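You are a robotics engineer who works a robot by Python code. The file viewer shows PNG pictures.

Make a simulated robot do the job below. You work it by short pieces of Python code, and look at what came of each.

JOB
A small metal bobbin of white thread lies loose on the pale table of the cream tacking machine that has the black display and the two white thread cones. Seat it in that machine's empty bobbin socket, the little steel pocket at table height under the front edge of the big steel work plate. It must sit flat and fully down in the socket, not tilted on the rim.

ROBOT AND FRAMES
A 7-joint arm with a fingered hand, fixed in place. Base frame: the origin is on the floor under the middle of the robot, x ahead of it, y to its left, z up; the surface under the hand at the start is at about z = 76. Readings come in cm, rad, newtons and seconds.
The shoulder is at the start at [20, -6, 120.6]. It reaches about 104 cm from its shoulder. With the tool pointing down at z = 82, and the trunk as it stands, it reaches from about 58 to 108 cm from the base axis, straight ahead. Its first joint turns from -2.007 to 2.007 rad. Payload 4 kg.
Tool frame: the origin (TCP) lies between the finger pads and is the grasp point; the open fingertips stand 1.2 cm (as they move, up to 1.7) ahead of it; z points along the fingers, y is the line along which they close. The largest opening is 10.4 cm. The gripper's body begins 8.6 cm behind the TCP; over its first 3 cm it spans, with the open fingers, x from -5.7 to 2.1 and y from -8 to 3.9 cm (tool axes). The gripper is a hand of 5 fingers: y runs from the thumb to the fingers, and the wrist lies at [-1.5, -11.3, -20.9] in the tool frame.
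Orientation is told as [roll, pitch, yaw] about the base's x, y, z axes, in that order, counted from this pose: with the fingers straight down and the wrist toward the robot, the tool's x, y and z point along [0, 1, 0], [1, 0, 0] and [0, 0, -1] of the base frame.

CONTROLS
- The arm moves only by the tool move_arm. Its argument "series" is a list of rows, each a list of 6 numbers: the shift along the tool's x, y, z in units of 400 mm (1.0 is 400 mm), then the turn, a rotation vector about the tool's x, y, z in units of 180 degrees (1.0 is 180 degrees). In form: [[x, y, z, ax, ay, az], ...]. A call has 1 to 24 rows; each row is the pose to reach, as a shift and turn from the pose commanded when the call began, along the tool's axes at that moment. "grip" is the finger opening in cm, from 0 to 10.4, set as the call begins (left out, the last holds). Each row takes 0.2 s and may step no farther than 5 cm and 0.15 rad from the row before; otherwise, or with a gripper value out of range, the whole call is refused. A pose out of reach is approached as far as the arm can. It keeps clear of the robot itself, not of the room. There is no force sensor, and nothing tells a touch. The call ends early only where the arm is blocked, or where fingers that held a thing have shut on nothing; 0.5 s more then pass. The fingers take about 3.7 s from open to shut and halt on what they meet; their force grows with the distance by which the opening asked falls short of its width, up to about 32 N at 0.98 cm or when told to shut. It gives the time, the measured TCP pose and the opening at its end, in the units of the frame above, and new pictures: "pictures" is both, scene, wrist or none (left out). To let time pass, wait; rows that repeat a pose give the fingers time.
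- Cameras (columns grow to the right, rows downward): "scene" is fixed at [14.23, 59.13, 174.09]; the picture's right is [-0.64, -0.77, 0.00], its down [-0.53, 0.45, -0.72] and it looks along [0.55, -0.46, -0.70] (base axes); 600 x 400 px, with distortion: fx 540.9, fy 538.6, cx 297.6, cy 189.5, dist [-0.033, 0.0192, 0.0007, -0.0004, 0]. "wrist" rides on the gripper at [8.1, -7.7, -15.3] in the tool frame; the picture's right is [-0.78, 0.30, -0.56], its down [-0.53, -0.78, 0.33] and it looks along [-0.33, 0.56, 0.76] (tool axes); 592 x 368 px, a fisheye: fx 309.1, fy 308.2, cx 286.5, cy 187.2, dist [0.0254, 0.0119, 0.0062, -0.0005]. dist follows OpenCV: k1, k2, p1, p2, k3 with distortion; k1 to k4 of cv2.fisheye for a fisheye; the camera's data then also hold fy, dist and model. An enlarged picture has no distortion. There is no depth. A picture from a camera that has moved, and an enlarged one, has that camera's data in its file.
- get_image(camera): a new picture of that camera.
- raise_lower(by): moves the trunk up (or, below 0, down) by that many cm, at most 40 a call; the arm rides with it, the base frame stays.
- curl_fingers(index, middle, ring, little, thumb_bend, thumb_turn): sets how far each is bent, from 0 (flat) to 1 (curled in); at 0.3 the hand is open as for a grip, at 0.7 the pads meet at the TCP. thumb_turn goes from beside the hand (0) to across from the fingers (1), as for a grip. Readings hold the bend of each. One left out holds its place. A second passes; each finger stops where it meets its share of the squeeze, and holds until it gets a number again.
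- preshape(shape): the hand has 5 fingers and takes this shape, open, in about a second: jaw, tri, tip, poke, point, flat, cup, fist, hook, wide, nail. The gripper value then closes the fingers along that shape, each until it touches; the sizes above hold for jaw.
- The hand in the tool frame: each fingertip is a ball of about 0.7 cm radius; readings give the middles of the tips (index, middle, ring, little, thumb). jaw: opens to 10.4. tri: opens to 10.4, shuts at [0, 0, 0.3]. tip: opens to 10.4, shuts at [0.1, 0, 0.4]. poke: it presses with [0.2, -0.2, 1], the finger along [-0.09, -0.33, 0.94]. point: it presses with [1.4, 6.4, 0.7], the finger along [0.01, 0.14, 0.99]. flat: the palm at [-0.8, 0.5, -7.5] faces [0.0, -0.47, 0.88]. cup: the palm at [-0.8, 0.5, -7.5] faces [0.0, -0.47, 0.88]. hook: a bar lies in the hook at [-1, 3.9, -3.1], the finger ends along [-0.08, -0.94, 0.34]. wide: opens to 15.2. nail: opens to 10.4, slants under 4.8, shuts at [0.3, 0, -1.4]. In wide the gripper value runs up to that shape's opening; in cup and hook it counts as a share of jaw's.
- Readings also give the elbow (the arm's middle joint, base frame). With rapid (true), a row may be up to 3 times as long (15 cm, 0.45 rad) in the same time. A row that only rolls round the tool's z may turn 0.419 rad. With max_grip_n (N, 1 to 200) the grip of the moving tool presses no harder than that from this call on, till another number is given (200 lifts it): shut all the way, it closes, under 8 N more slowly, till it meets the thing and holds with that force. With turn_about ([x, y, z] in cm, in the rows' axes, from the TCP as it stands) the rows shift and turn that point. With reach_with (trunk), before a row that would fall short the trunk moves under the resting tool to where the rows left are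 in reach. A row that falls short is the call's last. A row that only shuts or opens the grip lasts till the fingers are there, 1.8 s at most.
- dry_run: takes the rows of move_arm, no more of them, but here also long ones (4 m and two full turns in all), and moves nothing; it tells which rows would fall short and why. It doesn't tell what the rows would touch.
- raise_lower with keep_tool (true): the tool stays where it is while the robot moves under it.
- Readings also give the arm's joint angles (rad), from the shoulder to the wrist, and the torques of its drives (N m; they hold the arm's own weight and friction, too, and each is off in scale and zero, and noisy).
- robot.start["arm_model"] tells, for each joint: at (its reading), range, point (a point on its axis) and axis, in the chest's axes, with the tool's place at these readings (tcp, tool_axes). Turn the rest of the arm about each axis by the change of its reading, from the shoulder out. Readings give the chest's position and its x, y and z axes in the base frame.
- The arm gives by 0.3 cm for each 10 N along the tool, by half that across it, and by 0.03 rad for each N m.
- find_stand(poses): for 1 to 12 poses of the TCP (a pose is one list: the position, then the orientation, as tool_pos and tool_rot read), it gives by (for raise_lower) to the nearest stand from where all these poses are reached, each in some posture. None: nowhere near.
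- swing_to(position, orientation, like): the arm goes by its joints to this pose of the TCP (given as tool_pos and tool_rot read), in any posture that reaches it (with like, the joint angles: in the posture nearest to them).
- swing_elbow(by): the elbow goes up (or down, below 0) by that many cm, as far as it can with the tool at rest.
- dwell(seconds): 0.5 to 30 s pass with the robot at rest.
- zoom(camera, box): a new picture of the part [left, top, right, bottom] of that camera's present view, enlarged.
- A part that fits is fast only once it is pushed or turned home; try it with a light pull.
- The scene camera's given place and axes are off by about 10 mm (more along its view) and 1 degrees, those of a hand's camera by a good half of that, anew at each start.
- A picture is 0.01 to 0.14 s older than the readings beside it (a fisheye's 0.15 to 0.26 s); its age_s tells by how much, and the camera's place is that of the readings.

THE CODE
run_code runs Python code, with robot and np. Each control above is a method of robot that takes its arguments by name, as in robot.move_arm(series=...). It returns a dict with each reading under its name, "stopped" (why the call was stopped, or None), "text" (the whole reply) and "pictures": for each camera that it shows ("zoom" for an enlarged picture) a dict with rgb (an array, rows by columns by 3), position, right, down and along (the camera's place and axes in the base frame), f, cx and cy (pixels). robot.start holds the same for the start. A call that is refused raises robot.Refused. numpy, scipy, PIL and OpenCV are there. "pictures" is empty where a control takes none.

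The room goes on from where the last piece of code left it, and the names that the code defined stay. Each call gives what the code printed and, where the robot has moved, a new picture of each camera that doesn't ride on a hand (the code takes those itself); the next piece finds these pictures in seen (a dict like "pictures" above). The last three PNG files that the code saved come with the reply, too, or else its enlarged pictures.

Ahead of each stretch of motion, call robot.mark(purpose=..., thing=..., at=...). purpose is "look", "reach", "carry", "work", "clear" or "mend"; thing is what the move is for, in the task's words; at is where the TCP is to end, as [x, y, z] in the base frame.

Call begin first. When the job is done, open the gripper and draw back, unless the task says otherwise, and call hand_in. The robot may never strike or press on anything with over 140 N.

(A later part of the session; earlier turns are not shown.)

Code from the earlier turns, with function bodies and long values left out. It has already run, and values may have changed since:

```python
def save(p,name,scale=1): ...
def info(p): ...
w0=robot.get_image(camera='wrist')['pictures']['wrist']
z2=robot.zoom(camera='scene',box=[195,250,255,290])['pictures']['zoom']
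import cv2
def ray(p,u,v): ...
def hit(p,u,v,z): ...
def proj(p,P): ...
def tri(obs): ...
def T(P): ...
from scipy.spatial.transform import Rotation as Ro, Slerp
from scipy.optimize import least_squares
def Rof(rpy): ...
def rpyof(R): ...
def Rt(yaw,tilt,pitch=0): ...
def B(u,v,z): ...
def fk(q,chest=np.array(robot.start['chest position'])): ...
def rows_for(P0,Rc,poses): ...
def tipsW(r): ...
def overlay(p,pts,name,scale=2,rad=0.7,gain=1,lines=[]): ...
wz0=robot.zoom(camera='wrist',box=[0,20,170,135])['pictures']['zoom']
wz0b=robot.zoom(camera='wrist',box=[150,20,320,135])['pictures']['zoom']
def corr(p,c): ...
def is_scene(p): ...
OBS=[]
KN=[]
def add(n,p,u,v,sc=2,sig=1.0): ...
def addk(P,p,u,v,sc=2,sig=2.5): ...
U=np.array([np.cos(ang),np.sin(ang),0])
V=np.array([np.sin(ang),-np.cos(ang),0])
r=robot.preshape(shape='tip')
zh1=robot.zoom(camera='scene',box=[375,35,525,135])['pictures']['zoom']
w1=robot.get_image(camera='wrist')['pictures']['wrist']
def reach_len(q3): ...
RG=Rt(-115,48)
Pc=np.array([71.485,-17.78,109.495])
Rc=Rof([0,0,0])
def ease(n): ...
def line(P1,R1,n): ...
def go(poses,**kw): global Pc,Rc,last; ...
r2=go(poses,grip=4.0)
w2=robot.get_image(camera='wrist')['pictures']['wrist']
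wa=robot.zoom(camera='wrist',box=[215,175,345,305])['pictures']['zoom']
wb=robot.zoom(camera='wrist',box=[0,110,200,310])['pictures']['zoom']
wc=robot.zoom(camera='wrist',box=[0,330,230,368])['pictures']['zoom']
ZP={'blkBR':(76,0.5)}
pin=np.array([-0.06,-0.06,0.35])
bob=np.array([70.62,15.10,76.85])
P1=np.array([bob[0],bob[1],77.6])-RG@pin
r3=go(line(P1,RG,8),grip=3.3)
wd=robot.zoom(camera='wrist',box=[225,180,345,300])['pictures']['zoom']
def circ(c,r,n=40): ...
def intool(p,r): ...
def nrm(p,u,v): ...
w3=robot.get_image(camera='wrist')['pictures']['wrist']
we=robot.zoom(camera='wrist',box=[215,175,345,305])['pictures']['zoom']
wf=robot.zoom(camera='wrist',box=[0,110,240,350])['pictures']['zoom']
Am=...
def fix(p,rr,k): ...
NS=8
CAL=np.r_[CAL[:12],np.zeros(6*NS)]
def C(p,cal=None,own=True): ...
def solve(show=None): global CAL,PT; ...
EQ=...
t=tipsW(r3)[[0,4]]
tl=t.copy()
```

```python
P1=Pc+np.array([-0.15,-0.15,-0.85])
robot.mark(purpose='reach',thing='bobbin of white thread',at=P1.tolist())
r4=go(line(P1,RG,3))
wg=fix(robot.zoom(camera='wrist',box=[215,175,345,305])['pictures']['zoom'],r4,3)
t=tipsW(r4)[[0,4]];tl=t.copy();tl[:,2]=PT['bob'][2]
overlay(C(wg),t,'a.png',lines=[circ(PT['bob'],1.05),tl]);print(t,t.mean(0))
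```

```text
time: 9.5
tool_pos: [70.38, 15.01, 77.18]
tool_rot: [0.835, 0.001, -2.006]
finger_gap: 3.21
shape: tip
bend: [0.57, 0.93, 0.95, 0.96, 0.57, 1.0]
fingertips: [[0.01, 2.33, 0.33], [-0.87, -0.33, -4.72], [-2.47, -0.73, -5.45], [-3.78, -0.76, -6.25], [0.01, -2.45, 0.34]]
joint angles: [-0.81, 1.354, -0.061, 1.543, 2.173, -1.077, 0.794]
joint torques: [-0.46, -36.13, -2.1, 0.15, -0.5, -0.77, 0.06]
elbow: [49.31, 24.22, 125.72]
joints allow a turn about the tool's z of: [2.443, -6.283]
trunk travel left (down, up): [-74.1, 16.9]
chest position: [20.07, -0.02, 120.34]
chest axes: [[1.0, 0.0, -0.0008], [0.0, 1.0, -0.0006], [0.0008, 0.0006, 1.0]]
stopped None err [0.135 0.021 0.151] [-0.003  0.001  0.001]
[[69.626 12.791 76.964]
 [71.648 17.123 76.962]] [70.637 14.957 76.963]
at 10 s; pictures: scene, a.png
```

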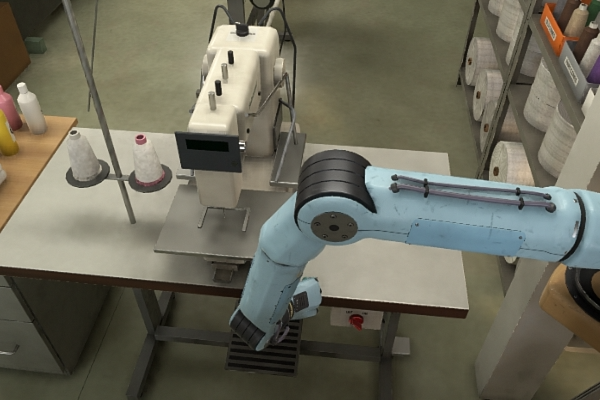

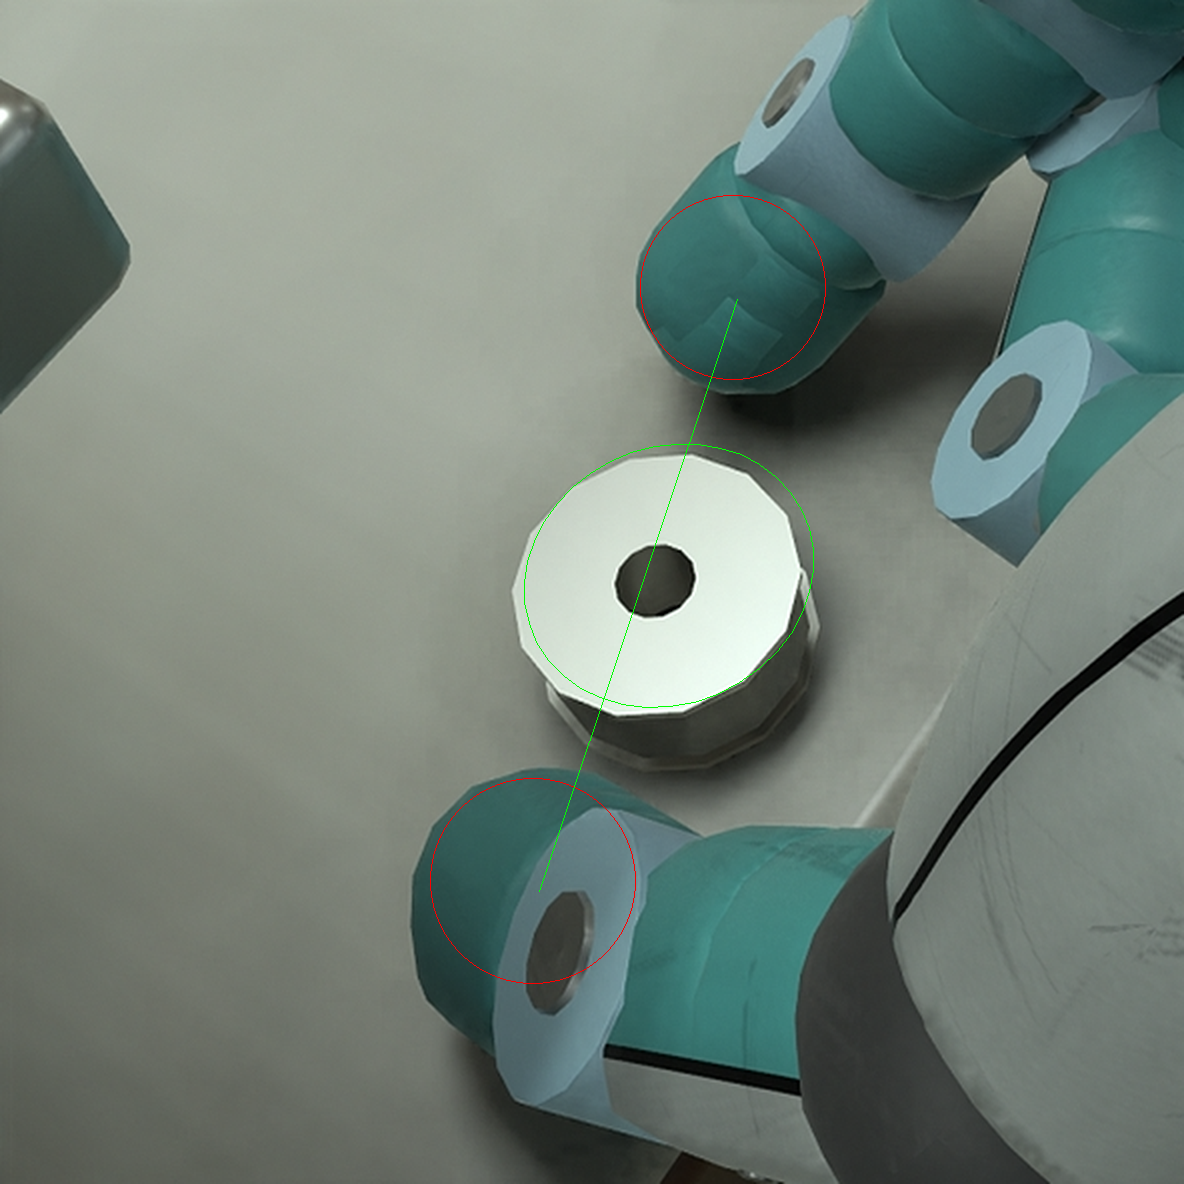

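```python
def jac_at(q,ptool):
    q=np.array(q);P,R,_=fk(q);X=P+R@ptool;J=[]
    for i in range(7):
        d=q.copy();d[i]+=1e-5;P2,R2,_=fk(d);J.append((P2+R2@ptool-X)/1e-5/100)
    return np.array(J)
for n,pt in [('thumb',[0,-2.45,.34]),('index',[0,2.33,.33]),('ring',[-2.6,.5,-3.6])]: print(n,-jac_at(r4['joint angles'],np.array(pt))[:,2])
print(np.array(r4['joint torques'])-r3['joint torques'])
def shift(a,b,box):
    x0,y0,x1,y1=box
    A=cv2.cvtColor(a['rgb'],cv2.COLOR_RGB2LAB)[y0:y1,x0:x1,1].astype(np.float32);Bb=cv2.cvtColor(b['rgb'],cv2.COLOR_RGB2LAB)[y0:y1,x0:x1,1].astype(np.float32)
    return cv2.findTransformECC(A,Bb,np.eye(2,3,dtype=np.float32),cv2.MOTION_TRANSLATION)[1][:,2]
print('index',shift(we,wg,(300,40,460,210)),'thumb',shift(we,wg,(190,370,360,570)),'mid',shift(we,wg,(455,140,560,290)))
add('bob',wg,655,580.5,sig=1.5);add('plFRb',wg,130,262,sig=4);add('plFRb',we,201,325,sig=4)
solve(show=['bob','blkBR'])
print(C(wg)['position']-C(we)['position'])
```

```text
thumb [-0.     0.522  0.208  0.102  0.047  0.166 -0.048]
index [-0.     0.477  0.223  0.057  0.054  0.203 -0.02 ]
ring [-0.     0.479  0.174  0.059  0.042  0.162 -0.003]
[-0.21  1.52  0.12 -0.12  0.13  0.27 -0.03]
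index [0.033 0.093] thumb [ 0.211 -0.005] mid [-0.031  0.022]
cal [ 0.179  0.047 -2.138  0.008 -0.019 -0.017 -0.103  0.41   0.145  0.003
  0.004  0.006] 
sd [0.484 0.487 0.284 0.004 0.004 0.003 0.089 0.098 0.228 0.003 0.002 0.003] cost 29.05979174933546
blkBR [81.888 22.802 75.951] [-2.455  3.29  75.951] [0.117 0.122 0.237] [[-0.7, -0.6], [-0.0, -0.2], [0.4, 0.1]]
bob [70.508 14.968 76.755] [-16.042   0.782  76.755] [0.081 0.138 0.236] [[-0.2, 0.0], [0.2, 0.1], [-0.3, 0.4], [-0.1, -0.2], [0.4, 0.0]]
known [ 1.3  0.2 -0.1  0.1  0.1 -0.9  0.1  0.   0.3  0.1 -0.3  0.4 -0.2 -0.1
  0.  -0.5 -0.4  0.4 -0.3 -0.1  0.3  0.1 -0.4 -0.4]
[-0.068 -0.149 -0.713]
at 10 s; pictures: none, as the robot has not moved
```

```python
RG2=Rt(-115,48,2.0)
th=np.array([0,-2.0,0.34])
P1=Pc+Rc@th-RG2@th
print(P1+RG2@np.array([0,1.7,.33])-(Pc+Rc@np.array([0,1.7,.33])))
robot.mark(purpose='reach',thing='bobbin of white thread',at=P1.tolist())
r5=go([(P1,RG2)]*4,grip=0,max_grip_n=5)
wh=fix(robot.zoom(camera='wrist',box=[215,175,345,305])['pictures']['zoom'],r5,7)
t=tipsW(r5)[[0,4]];tl=t.copy();tl[:,2]=PT['bob'][2]
overlay(C(wh),t,'a.png',lines=[circ(PT['bob'],1.05),tl]);print(t,t.mean(0))
```

```text
[ 0.001  0.002 -0.129]
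time: 10.9
tool_pos: [70.29, 15.08, 77.18]
tool_rot: [0.838, 0.028, -2.007]
finger_gap: 1.93
shape: tip
bend: [0.63, 0.95, 0.97, 0.98, 0.62, 1.0]
fingertips: [[0.08, 1.53, 0.34], [-0.94, -0.45, -4.9], [-2.49, -0.73, -5.84], [-3.59, -0.76, -6.39], [0.01, -1.62, 0.34]]
joint angles: [-0.81, 1.346, -0.065, 1.562, 2.162, -1.047, 0.822]
joint torques: [-0.97, -35.13, -1.07, 0.07, -0.37, 0.46, -0.06]
elbow: [49.33, 24.56, 125.99]
joints allow a turn about the tool's z of: [2.443, -6.109]
trunk travel left (down, up): [-74.1, 16.9]
chest position: [20.06, -0.03, 120.34]
chest axes: [[1.0, 0.0, -0.0007], [0.0, 1.0, -0.0005], [0.0007, 0.0005, 1.0]]
stopped None err [0.048 0.098 0.221] [ 0.    -0.007  0.   ]
[[69.923 13.569 76.969]
 [71.212 16.444 77.005]] [70.568 15.006 76.987]
at 11 s; pictures: scene, a.png
```

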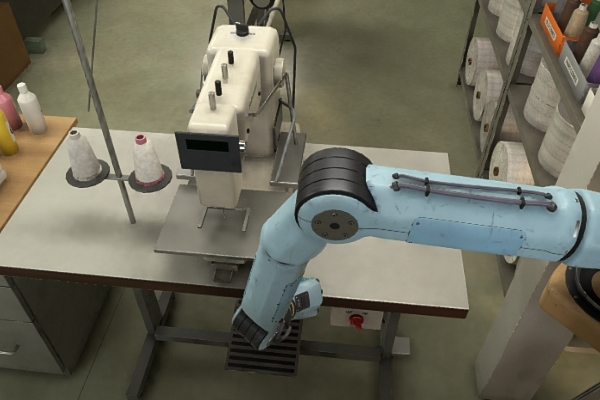

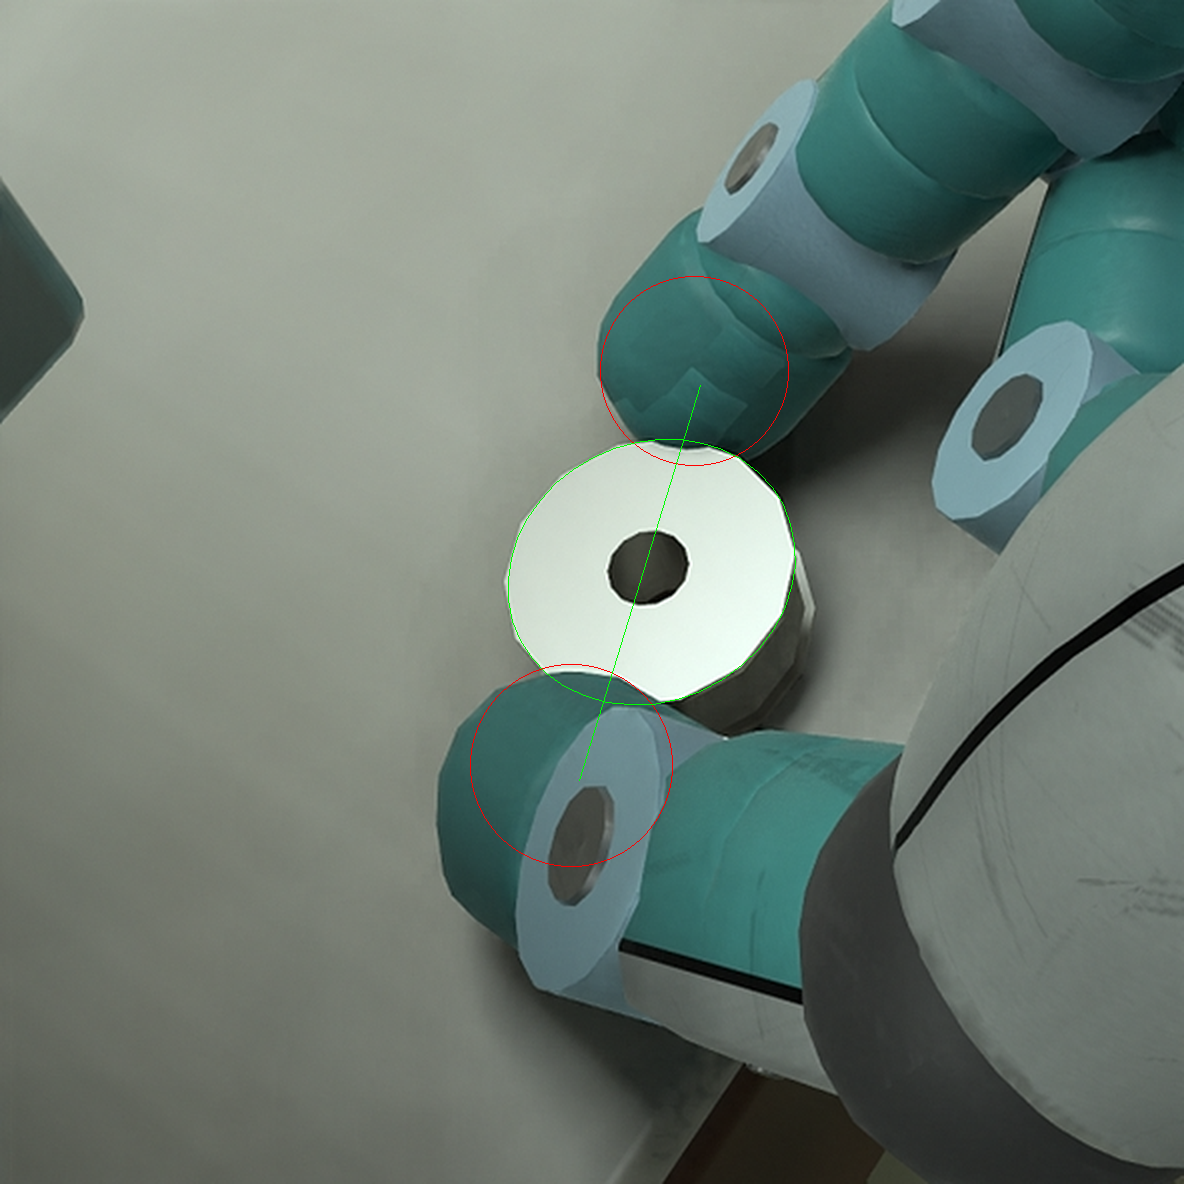

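```python
Rg=Rof(r5['tool_rot'])
bobT=Rg.T@(hit(C(wh),648.5/2-.25,567.5/2-.25,PT['bob'][2])-np.array(r5['tool_pos']));print('bobbin top in tool',bobT)
robot.mark(purpose='carry',thing='bobbin of white thread',at=[82.5,26.2,77.9])
r6=go(line(Pc+np.array([0,0,1.7]),Rc,4))
wi=fix(robot.zoom(camera='wrist',box=[215,175,345,305])['pictures']['zoom'],r6,7)
Pb=np.array(r6['tool_pos'])+Rof(r6['tool_rot'])@bobT
overlay(C(wi),tipsW(r6)[[0,4]],'a.png',lines=[circ(Pb,1.05)])
w6=fix(robot.get_image(camera='wrist')['pictures']['wrist'],r6,7);save(w6,'b.png',2)
for n,a,b in [('mcp',(222,303),(745,250)),('pip',(170,415),(655,298)),('dip',(148,473),(621,318)),('thIP',(443,627),(527,633))]:
    X,e=tri([(C(zh1),a[0]/2,a[1]/2),(C(w1),b[0]/2,b[1]/2)]);print(n,Rof(r['tool_rot']).T@(X-r['tool_pos']),e)
```

```text
bobbin top in tool [-0.145  0.018  0.473]
time: 12.1
tool_pos: [70.32, 14.93, 78.72]
tool_rot: [0.833, 0.032, -2.007]
finger_gap: 1.9
shape: tip
bend: [0.63, 0.98, 0.99, 1.0, 0.62, 1.0]
fingertips: [[0.08, 1.53, 0.34], [-0.78, -0.34, -5.38], [-2.51, -0.58, -6.28], [-3.57, -0.74, -6.7], [0.03, -1.68, 0.31]]
joint angles: [-0.806, 1.307, -0.063, 1.593, 2.161, -1.047, 0.82]
joint torques: [0.14, -37.73, -2.1, 0.48, -0.39, -1.23, 0.02]
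elbow: [49.38, 24.31, 127.39]
joints allow a turn about the tool's z of: [2.443, -6.283]
trunk travel left (down, up): [-74.1, 16.9]
chest position: [20.08, -0.02, 120.34]
chest axes: [[1.0, 0.0, -0.0009], [0.0, 1.0, -0.0006], [0.0009, 0.0006, 1.0]]
stopped None err [ 0.078 -0.052  0.061] [-0.005 -0.003  0.   ]
mcp [ 1.933  2.718 -7.967] [0.03, 0.03]
pip [ 1.134  4.578 -3.334] [0.05, 0.05]
dip [ 0.766  5.37  -0.921] [0.06, 0.06]
thIP [ 0.828 -5.279 -1.689] [0.06, 0.06]
at 12 s; pictures: scene, a.png, b.png
```

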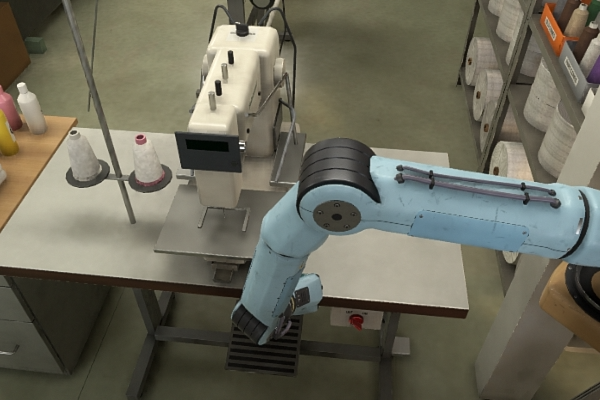

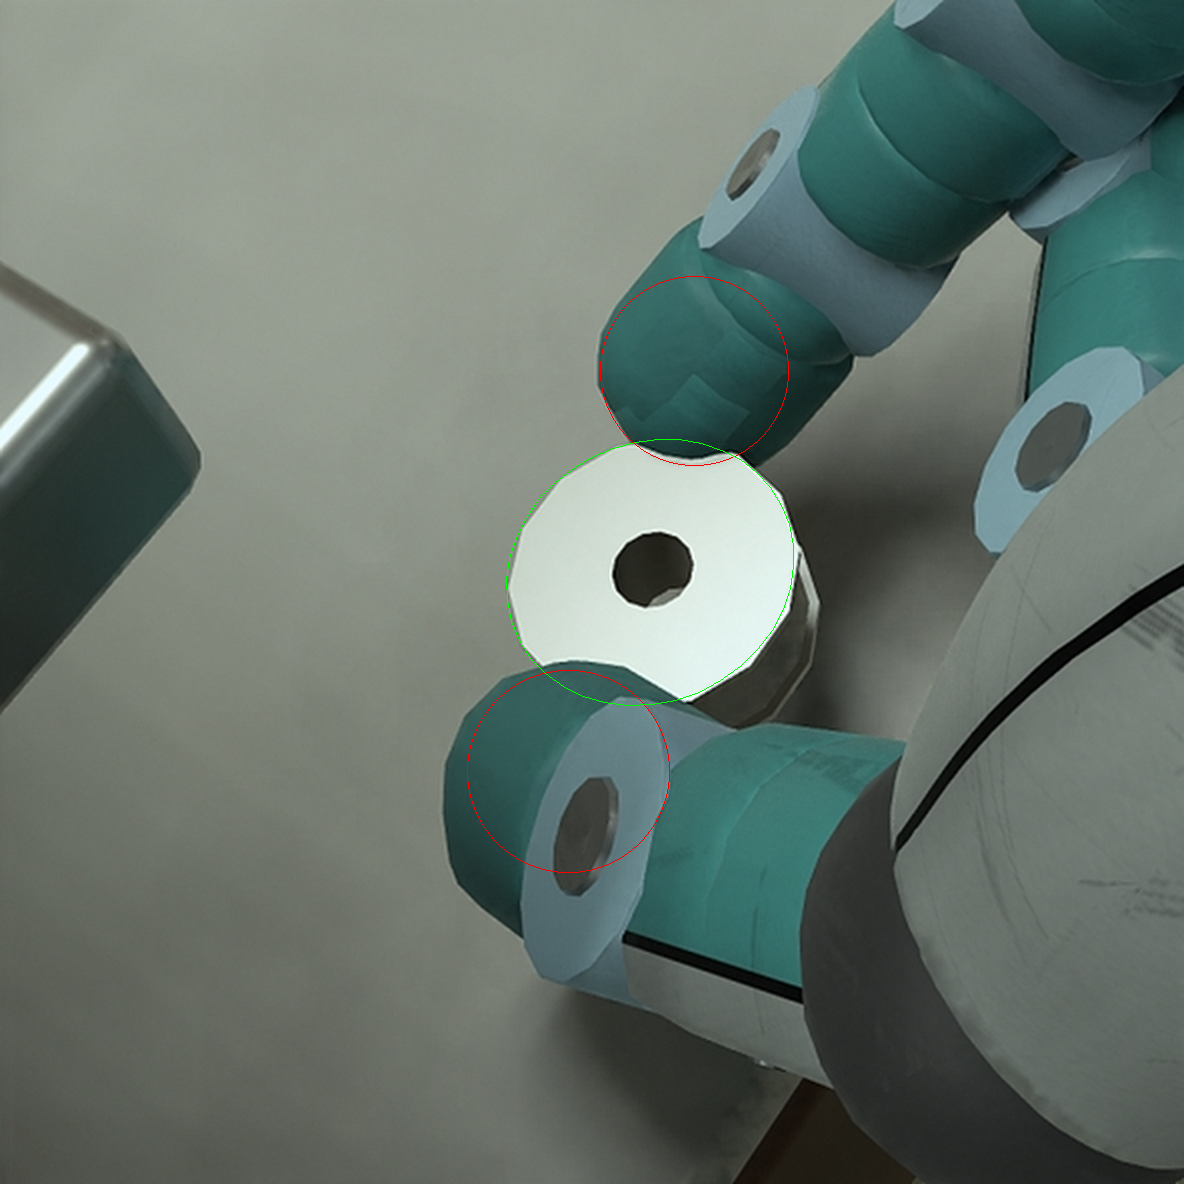

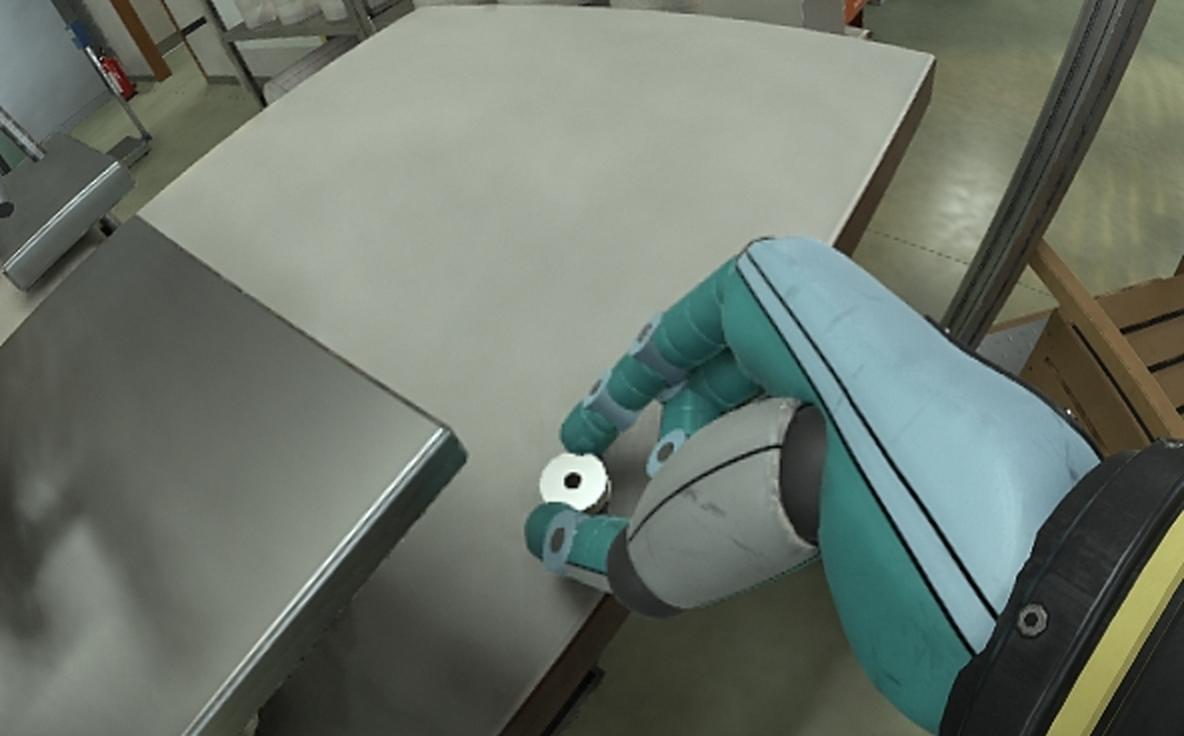

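```python
sk=np.mean([PT[k] for k in ('skFL','skFR','skBL','skBR')],0);print('socket',sk,T(sk),'plate lower edge',T(PT['plFRb']))
edge=T(PT['plFRb'])[1:]
HP=np.r_[np.linspace([2.0,2.9,-7.9],[1.15,3.6,-3.2],10),np.linspace([1.1,3.8,-7.9],[0.4,4.0,-3.2],10),np.linspace([2.0,2.9,-7.9],[2.4,-3,-13],10),np.linspace([2.4,-3,-9],[1.2,-3,-3],10)]
def clear(P,R):
    q=np.array([T(P+R@h)[1:] for h in HP]);d=np.hypot(np.minimum(q[:,0]-edge[0],0),np.maximum(0,np.maximum(edge[1]-q[:,1],q[:,1]-edge[1]-1)));return round(d.min(),2),d.argmin()
print('now',clear(Pc,Rc),T(Pc+Rc@bobT))
for yaw in (-115,-119):
  for tilt in (48,51):
    R=Rt(yaw,tilt,2)
    print(yaw,tilt,[(v,z,clear(B(0.45,v,z)-R@bobT,R)) for v,z in [(0,78.4),(0.8,78.4),(1.5,78.3),(1.5,77.7),(1.5,77.4)]])
print(robot.dry_run(series=rows_for(Pc,Rc,[(B(0.45,1.5,77.4)-Rt(-118,48,2)@bobT,Rt(-118,48,2))]))['text'])
```

```text
socket [82.713 26.111 76.782] [ 0.468  1.533 76.782] plate lower edge [-13.458  -0.409  84.766]
now (np.float64(1.4), np.int64(3)) [-16.135   0.824  78.234]
-115 48 [(0, 78.4, (np.float64(1.96), np.int64(5))), (0.8, 78.4, (np.float64(1.32), np.int64(4))), (1.5, 78.3, (np.float64(0.84), np.int64(3))), (1.5, 77.7, (np.float64(1.19), np.int64(2))), (1.5, 77.4, (np.float64(1.38), np.int64(1)))]
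-115 51 [(0, 78.4, (np.float64(2.26), np.int64(5))), (0.8, 78.4, (np.float64(1.65), np.int64(4))), (1.5, 78.3, (np.float64(1.18), np.int64(3))), (1.5, 77.7, (np.float64(1.57), np.int64(2))), (1.5, 77.4, (np.float64(1.78), np.int64(2)))]
-119 48 [(0, 78.4, (np.float64(2.18), np.int64(5))), (0.8, 78.4, (np.float64(1.55), np.int64(4))), (1.5, 78.3, (np.float64(1.06), np.int64(3))), (1.5, 77.7, (np.float64(1.43), np.int64(2))), (1.5, 77.4, (np.float64(1.62), np.int64(2)))]
-119 51 [(0, 78.4, (np.float64(2.48), np.int64(5))), (0.8, 78.4, (np.float64(1.88), np.int64(4))), (1.5, 78.3, (np.float64(1.42), np.int64(3))), (1.5, 77.7, (np.float64(1.82), np.int64(2))), (1.5, 77.4, (np.float64(2.0), np.int64(2)))]
every row is in reach
fingertips at the last pose, as now bent (base frame): [[82.1, 24.8, 77.6], [78.6, 28.7, 80.9], [77.2, 29.7, 80.2], [76.3, 30.3, 79.7], [83.5, 27.7, 77.7]]
at 12 s; pictures: scene
```

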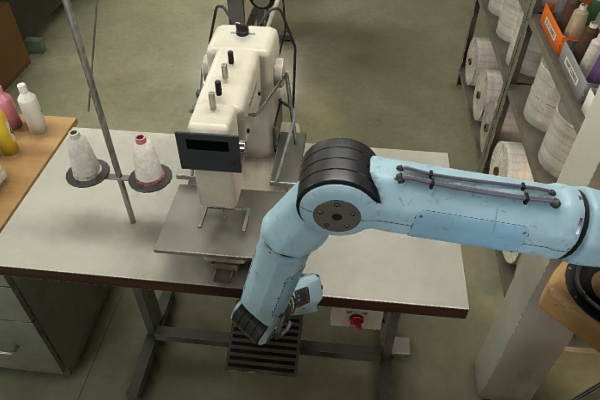

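```python
RP=Rt(-117,48.5,2)
poses=line(B(0.45,1.0,78.3)-RP@bobT,RP,12)
poses=[(P+np.sin(np.pi*e)*(-0.7*V+np.array([0,0,0.3])),R) for (P,R),e in zip(poses,ease(12))]
print([clear(P,R)[0] for P,R in poses])
robot.mark(purpose='carry',thing='bobbin of white thread',at=(B(0.47,1.5,77.5)-RP@bobT).tolist())
r7=go(poses)
wj=fix(robot.zoom(camera='wrist',box=[205,160,365,320])['pictures']['zoom'],r7,4)
Pb=np.array(r7['tool_pos'])+Rof(r7['tool_rot'])@bobT
SK=lambda:np.array([PT[k] for k in ('skFL','skFR','skBR','skBL','skFL')])
overlay(C(wj),[],'a.png',lines=[circ(Pb,1.05),SK()],gain=1.3);overlay(wj,[],'c.png',gain=1.8)
w7=fix(robot.get_image(camera='wrist')['pictures']['wrist'],r7,4);save(w7,'b.png',2)
```

```text
[np.float64(1.43), np.float64(1.49), np.float64(1.57), np.float64(1.67), np.float64(1.75), np.float64(1.77), np.float64(1.74), np.float64(1.67), np.float64(1.56), np.float64(1.48), np.float64(1.44), np.float64(1.41)]
time: 15.0
tool_pos: [82.25, 26.62, 78.91]
tool_rot: [0.847, 0.032, -2.043]
finger_gap: 1.9
shape: tip
bend: [0.63, 0.98, 0.99, 1.0, 0.62, 1.0]
fingertips: [[0.08, 1.53, 0.34], [-0.78, -0.34, -5.38], [-2.51, -0.58, -6.28], [-3.57, -0.74, -6.7], [0.03, -1.68, 0.31]]
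joint angles: [-0.763, 1.606, 0.002, 0.728, 2.269, -1.449, 0.391]
joint torques: [-0.89, -42.82, -1.8, -3.52, -1.1, -1.02, 0.08]
elbow: [50.45, 22.98, 115.17]
joints allow a turn about the tool's z of: [2.618, -4.014]
trunk travel left (down, up): [-74.1, 16.9]
chest position: [20.28, 0.09, 120.44]
chest axes: [[1.0, 0.0, -0.001], [0.0, 1.0, -0.0007], [0.001, 0.0007, 1.0]]
stopped None err [0.155 0.025 0.188] [ 0.001 -0.003 -0.001]
at 15 s; pictures: scene, a.png, c.png, b.png
```

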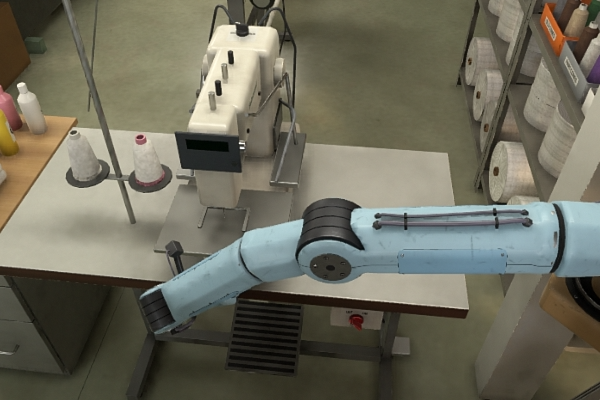

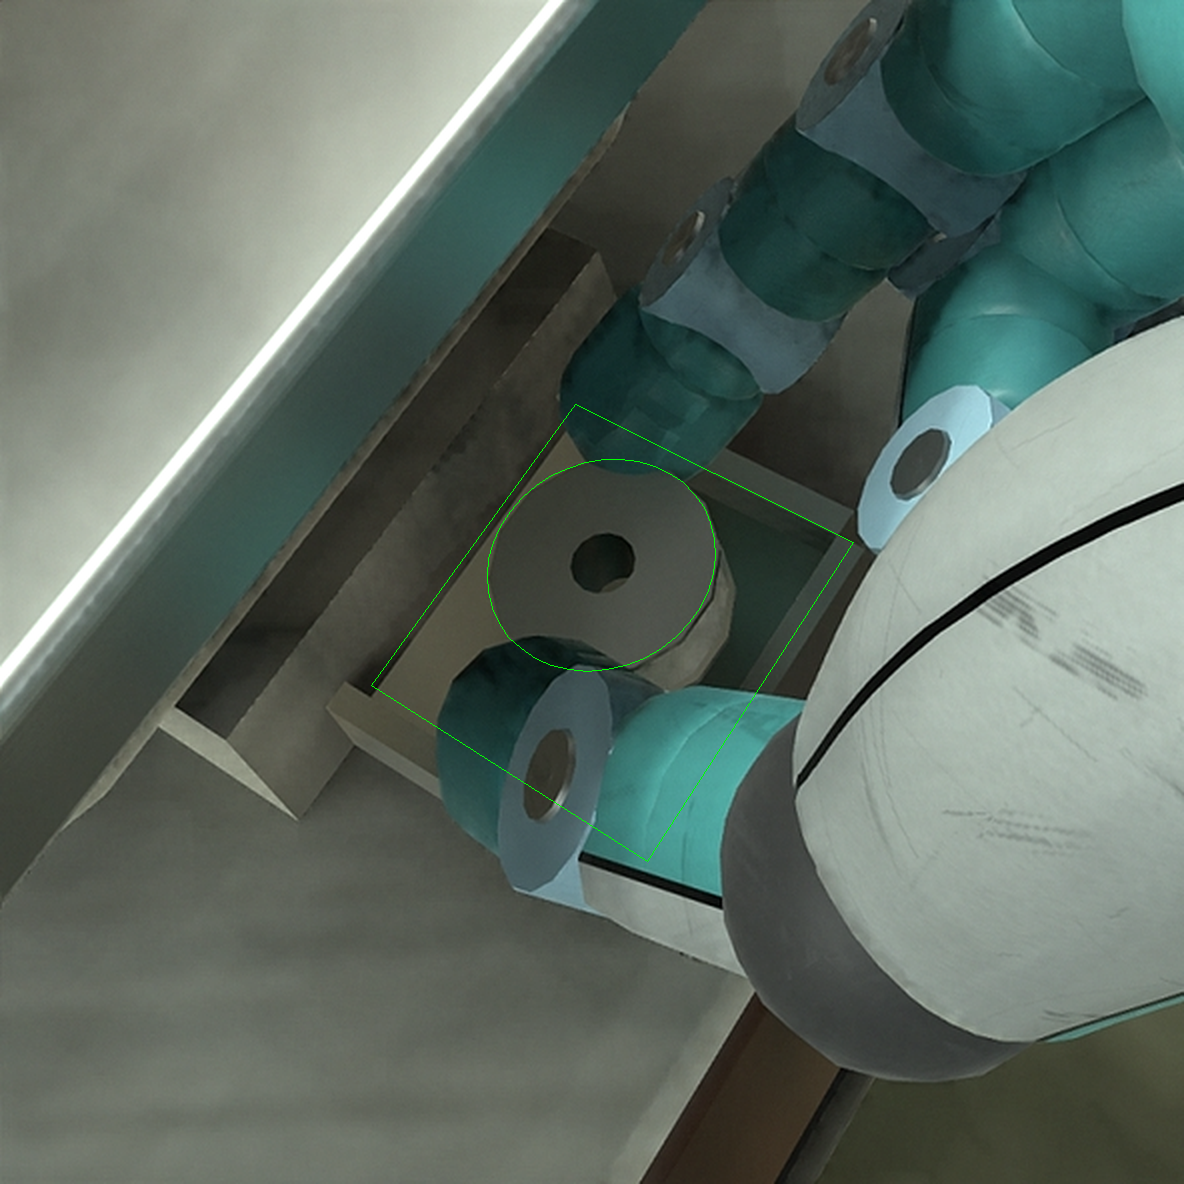

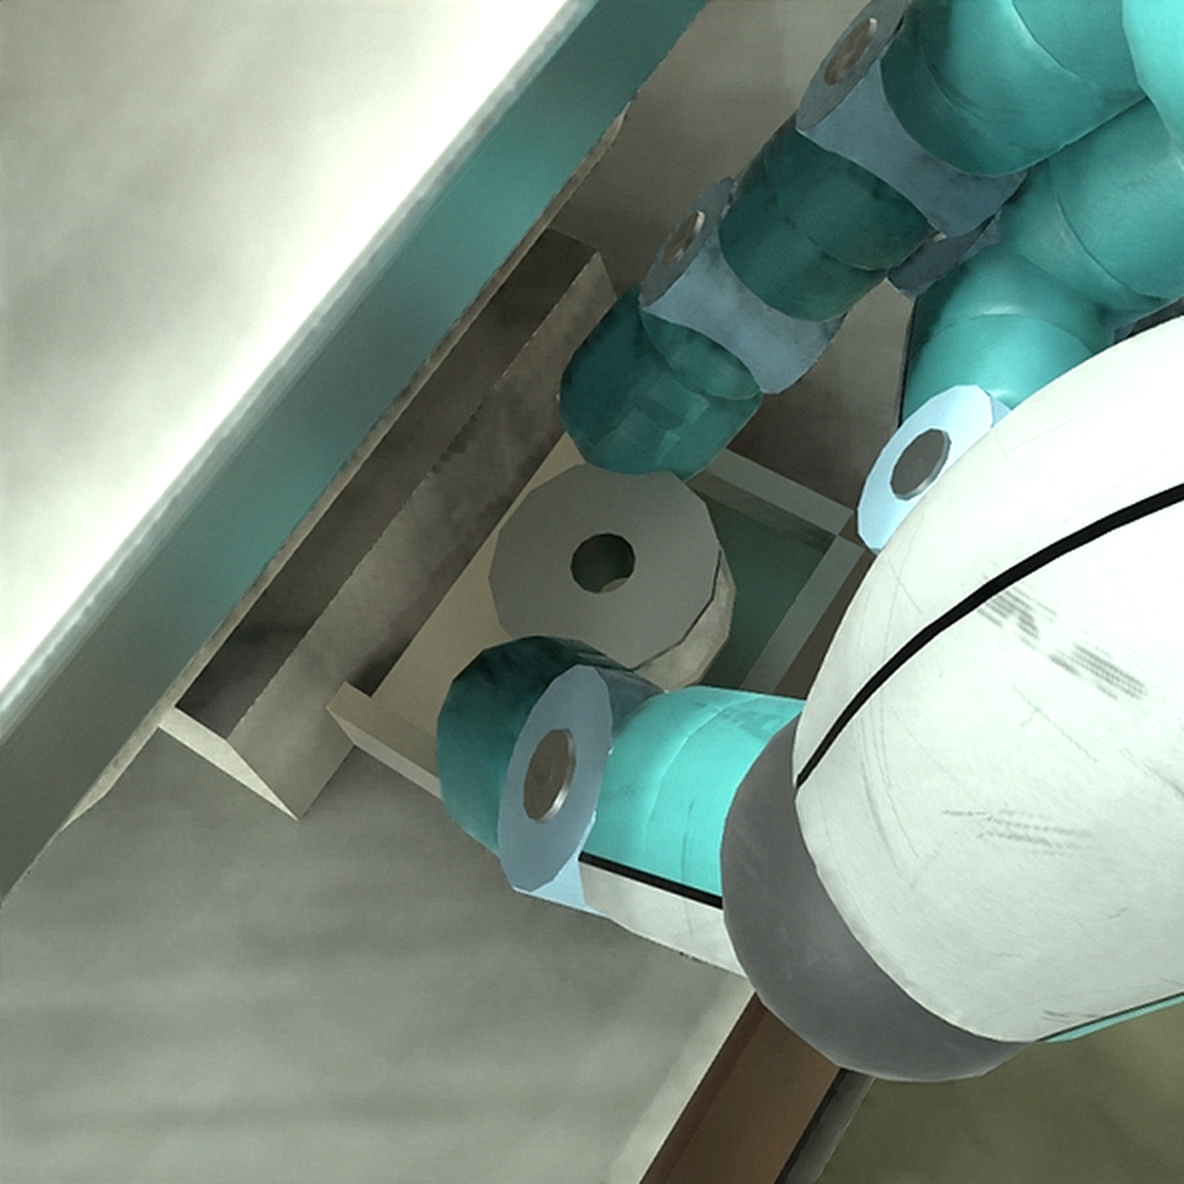

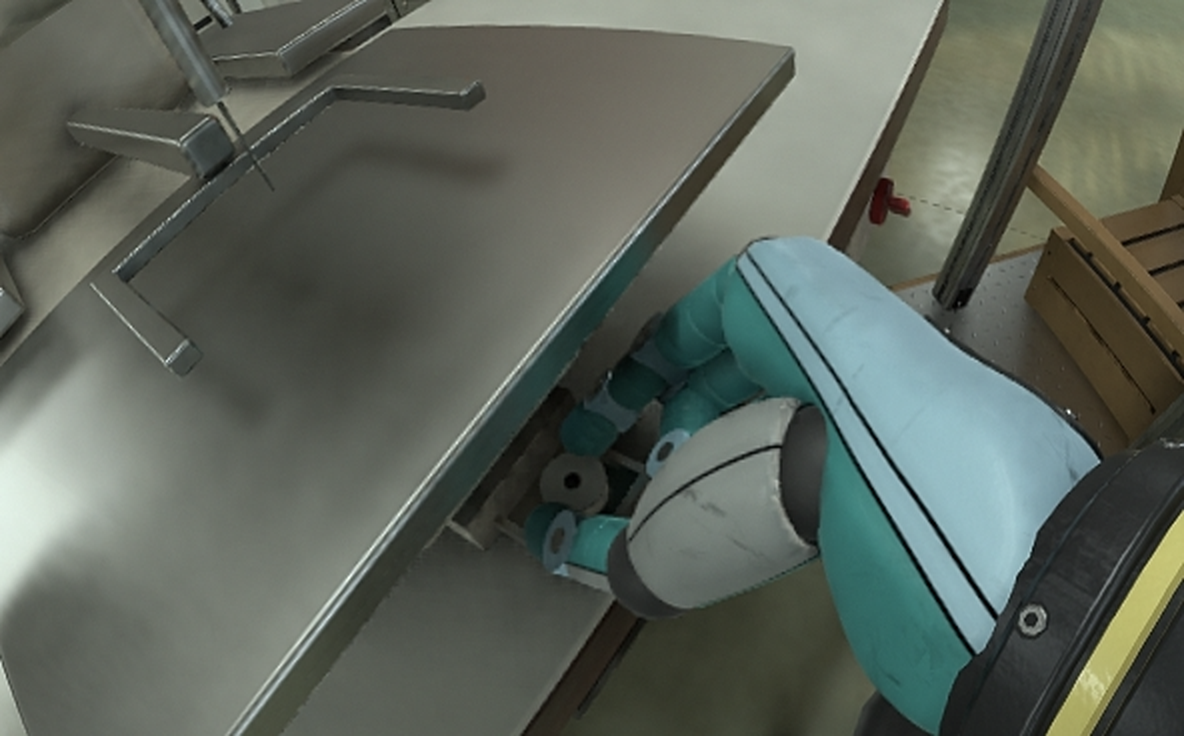

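```python
for n,a in [('blkTR',(597,251)),('blkTL',(225,739)),('skFR',(836,535)),('skBL',(346,681)),('flBL',(372,696)),('blkBL',(300,819))]: add(n,wj,*a)
add('blkBL',z2,353,376,sig=4)
add('plFR',w7,792,48);add('plFRb',w7,794,74);add('needle',w7,274,191);add('clFR',w7,479,83)
EQ.append(('blkBL','blkBR',0,0.02))
solve(show=['bob','blkBR','blkBL','blkTR','blkTL','skFL','skFR','skBL','skBR','flBL','plFRb'])
sk=np.mean([PT[k] for k in ('skFL','skFR','skBL','skBR')],0)
Pb=np.array(r7['tool_pos'])+Rof(r7['tool_rot'])@bobT
Pv=hit(C(wj),602.5/2-.25,563/2-.25,Pb[2])
print('socket',T(sk),'bobbin',T(Pb),T(Pv),[T(x) for x in tipsW(r7)[[0,4]]],CAL[12+24:18+24])
overlay(C(wj),[],'a.png',lines=[circ(Pv,1.05),circ([Pv[0],Pv[1],sk[2]],1.05),SK()],gain=1.5)
```

```text
cal [ 0.125  0.12  -2.179  0.009 -0.019 -0.013 -0.107  0.387  0.04   0.001
  0.003  0.009] 
sd [0.456 0.466 0.257 0.004 0.004 0.003 0.081 0.092 0.219 0.002 0.002 0.003] cost 36.487508872119456
blkBL [86.162 27.09  76.087] [ 3.599  3.279 76.087] [0.099 0.119 0.218] [[0.1, -0.1], [-0.7, -0.3]]
blkBR [81.985 22.847 76.089] [-2.355  3.327 76.089] [0.104 0.12  0.217] [[-0.6, -0.5], [0.3, -0.1], [0.1, 0.1]]
blkTL [86.184 27.072 78.049] [ 3.602  3.308 78.049] [0.098 0.117 0.221] [[-0.5, -0.1], [-0.3, -0.2], [0.2, -0.1]]
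blkTR [81.907 22.844 78.051] [-2.412  3.273 78.051] [0.087 0.119 0.22 ] [[-0.1, 0.2], [0.9, 0.0], [0.1, 0.4], [-0.5, -0.3]]
bob [70.55  15.063 76.91 ] [-15.944   0.745  76.91 ] [0.076 0.133 0.216] [[0.2, 0.2], [0.2, 0.2], [-0.0, 0.3], [-0.3, -0.1], [0.2, 0.1]]
flBL [85.168 26.268 76.547] [ 2.315  3.158 76.547] [0.097 0.119 0.228] [[0.2, -0.1], [-1.2, -1.2], [0.6, 0.6]]
plFRb [71.462 17.796 85.023] [-13.367  -0.543  85.023] [0.08  0.135 0.212] [[0.5, 0.6], [-0.1, 1.1], [0.2, 0.1], [-0.3, -0.8], [-0.0, -0.5], [-0.2, 0.3]]
skBL [85.32  26.207 76.905] [ 2.379  3.309 76.905] [0.096 0.118 0.224] [[0.1, 0.3], [-0.7, -0.0], [0.2, -0.2]]
skBR [82.766 23.674 76.91 ] [-1.218  3.294 76.91 ] [0.103 0.123 0.224] [[0.4, -0.1], [-0.1, 0.2]]
skFL [82.95  28.636 76.911] [ 2.421 -0.084 76.911] [0.106 0.121 0.224] [[-0.4, 0.0], [0.1, -0.1]]
skFR [80.356 26.095 76.91 ] [-1.21  -0.122 76.91 ] [0.089 0.122 0.223] [[-0.4, 0.4], [0.5, -0.2], [-0.2, 0.1]]
known [ 1.   0.3 -0.1  0.1 -0.2 -0.9  0.1 -0.  -0.   0.1 -0.3  0.3 -0.4 -0.3
  0.3 -0.7 -0.3  0.3 -0.3 -0.2  0.5 -0.1 -0.2 -0.6]
socket [ 0.593  1.599 76.909] bobbin [ 0.576  1.092 78.488] [ 0.612  0.974 78.488] [array([-0.855,  1.608, 78.696]), array([ 2.181,  0.567, 78.781])] [ 0.046  0.027  0.037 -0.001  0.001 -0.001]
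at 15 s; pictures: a.png
```

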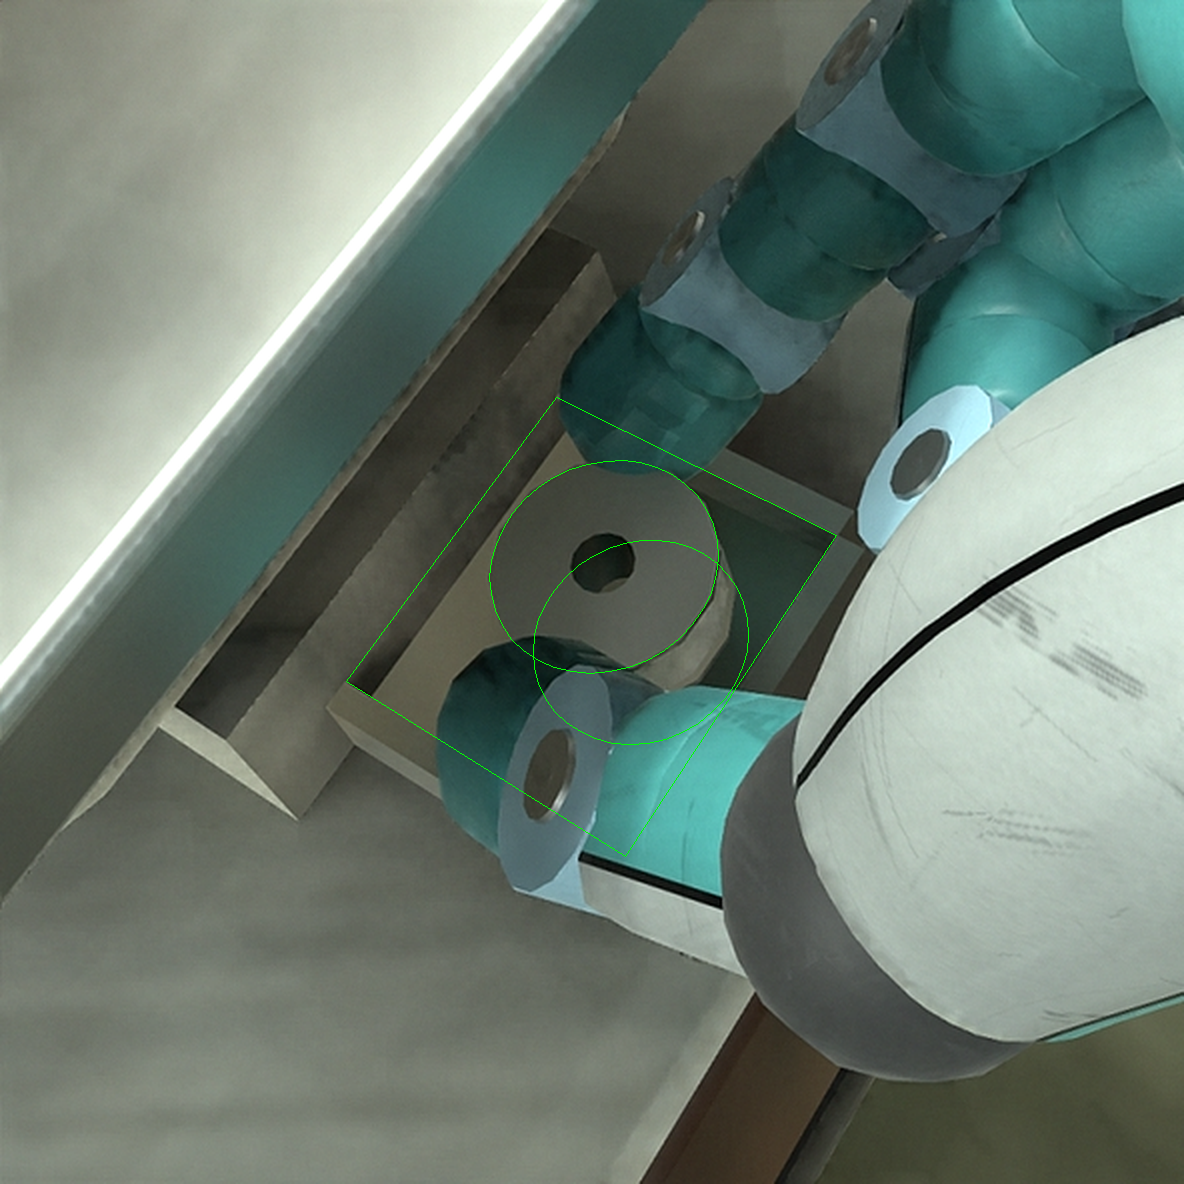

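```python
P1=Pc+0.6*V-0.03*U+np.array([0,0,-0.88])
poses=[(Pc+(P1-Pc)*np.array([a,a,b]),Rc) for a,b in [(0.25,0.1),(0.65,0.35),(0.92,0.65),(1,0.9),(1,1)]]
robot.mark(purpose='carry',thing='bobbin of white thread',at=P1.tolist())
r8=go(poses)
wk=fix(robot.zoom(camera='wrist',box=[205,160,365,320])['pictures']['zoom'],r8,5)
Pb=np.array(r8['tool_pos'])+Rof(r8['tool_rot'])@bobT;print(T(Pb))
overlay(C(wk),[],'a.png',lines=[SK(),circ([Pb[0],Pb[1],sk[2]],1.05)],gain=1.6)
```

```text
time: 16.0
tool_pos: [82.61, 26.12, 77.99]
tool_rot: [0.85, 0.033, -2.039]
finger_gap: 1.91
shape: tip
bend: [0.63, 0.98, 0.99, 1.0, 0.62, 1.0]
fingertips: [[0.08, 1.53, 0.34], [-0.78, -0.34, -5.38], [-2.51, -0.58, -6.28], [-3.57, -0.74, -6.7], [0.1, -1.75, 0.29]]
joint angles: [-0.754, 1.627, 0.002, 0.703, 2.264, -1.445, 0.386]
joint torques: [-0.4, -42.64, -1.63, -3.11, -1.06, -0.64, 0.07]
elbow: [50.9, 22.7, 114.08]
joints allow a turn about the tool's z of: [2.618, -4.014]
trunk travel left (down, up): [-74.1, 16.9]
chest position: [20.27, 0.08, 120.44]
chest axes: [[1.0, 0.0, -0.001], [0.0, 1.0, -0.0007], [0.001, 0.0007, 1.0]]
stopped None err [ 0.112 -0.03   0.148] [ 0.004 -0.002  0.003]
[ 0.479  1.701 77.569]
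at 16 s; pictures: scene, a.png
```

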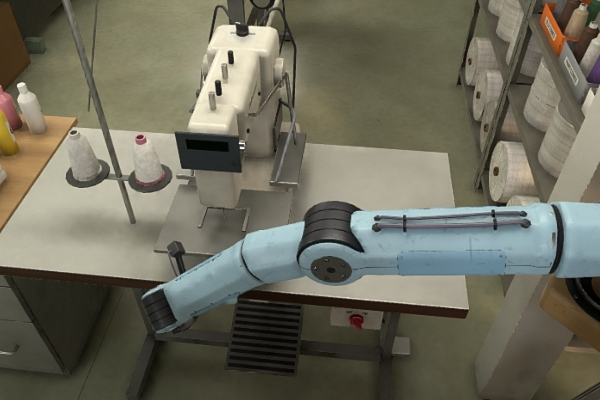

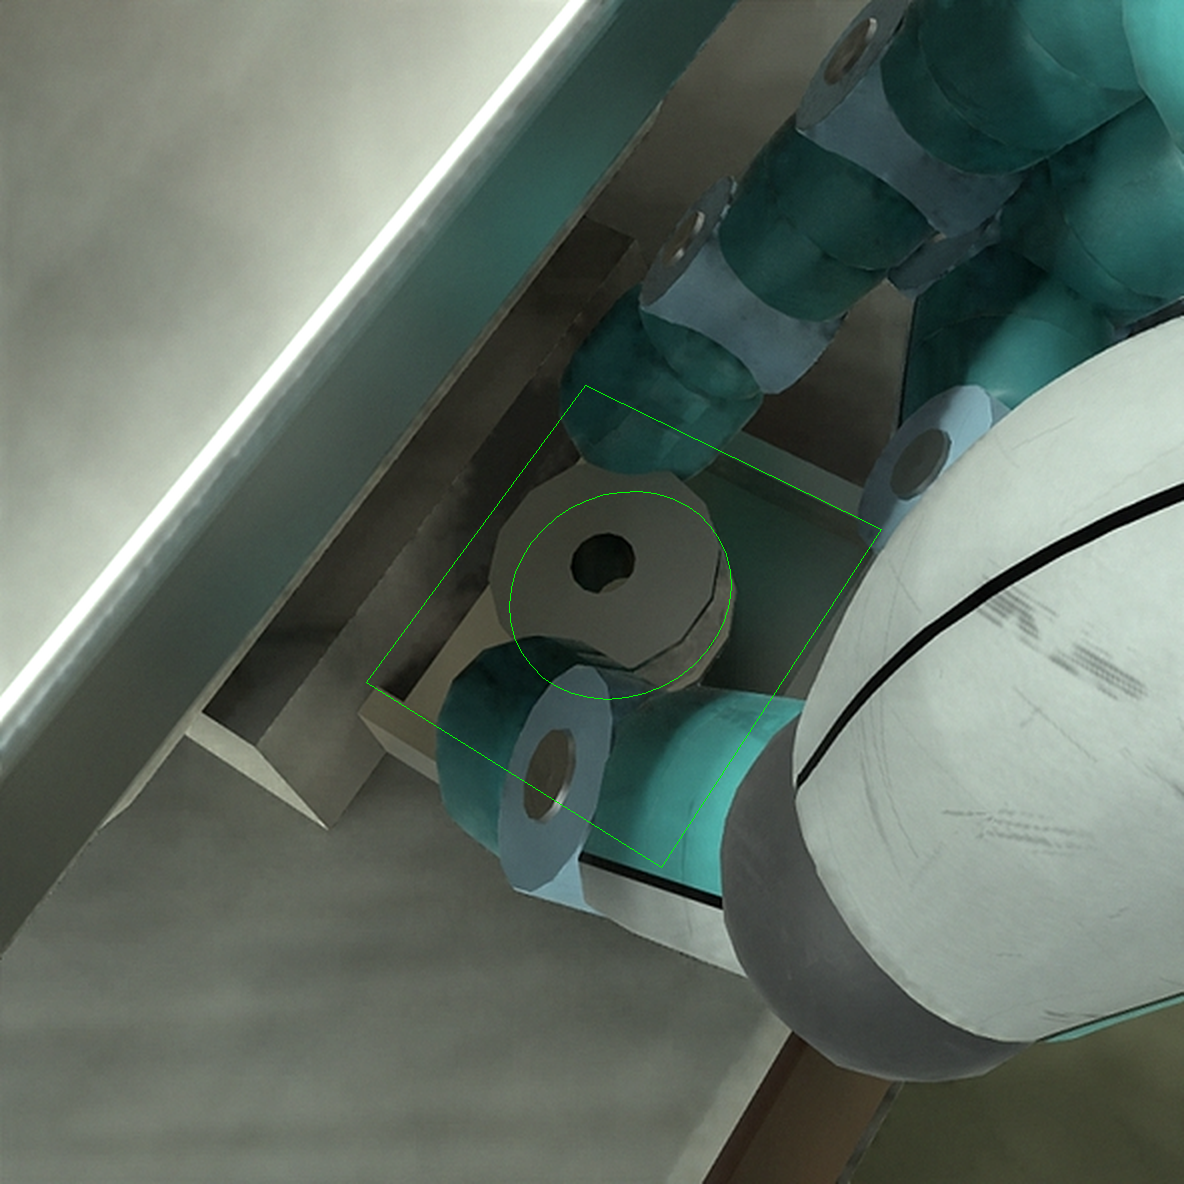

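```python
robot.mark(purpose='clear',thing='bobbin of white thread',at=Pc.tolist())
r9=go([(Pc,Rc)],grip=2.8)
wl=fix(robot.zoom(camera='wrist',box=[205,160,365,320])['pictures']['zoom'],r9,5)
overlay(C(wl),[],'a.png',lines=[SK()],gain=1.7)
```

```text
time: 17.4
tool_pos: [82.61, 26.14, 77.97]
tool_rot: [0.85, 0.033, -2.039]
finger_gap: 2.66
shape: tip
bend: [0.61, 0.98, 0.99, 1.0, 0.59, 1.0]
fingertips: [[0.06, 1.82, 0.48], [-0.78, -0.34, -5.38], [-2.51, -0.58, -6.28], [-3.57, -0.74, -6.7], [0.15, -2.12, 0.32]]
joint angles: [-0.754, 1.627, 0.002, 0.702, 2.264, -1.445, 0.384]
joint torques: [-0.16, -42.05, -1.91, -2.96, -0.78, -0.97, 0.05]
elbow: [50.9, 22.7, 114.08]
joints allow a turn about the tool's z of: [2.618, -4.014]
trunk travel left (down, up): [-74.1, 16.9]
chest position: [20.28, 0.08, 120.44]
chest axes: [[1.0, 0.0, -0.001], [0.0, 1.0, -0.0007], [0.001, 0.0007, 1.0]]
stopped None err [ 0.112 -0.01   0.128] [ 0.004 -0.002  0.003]
at 17 s; pictures: scene, a.png
```

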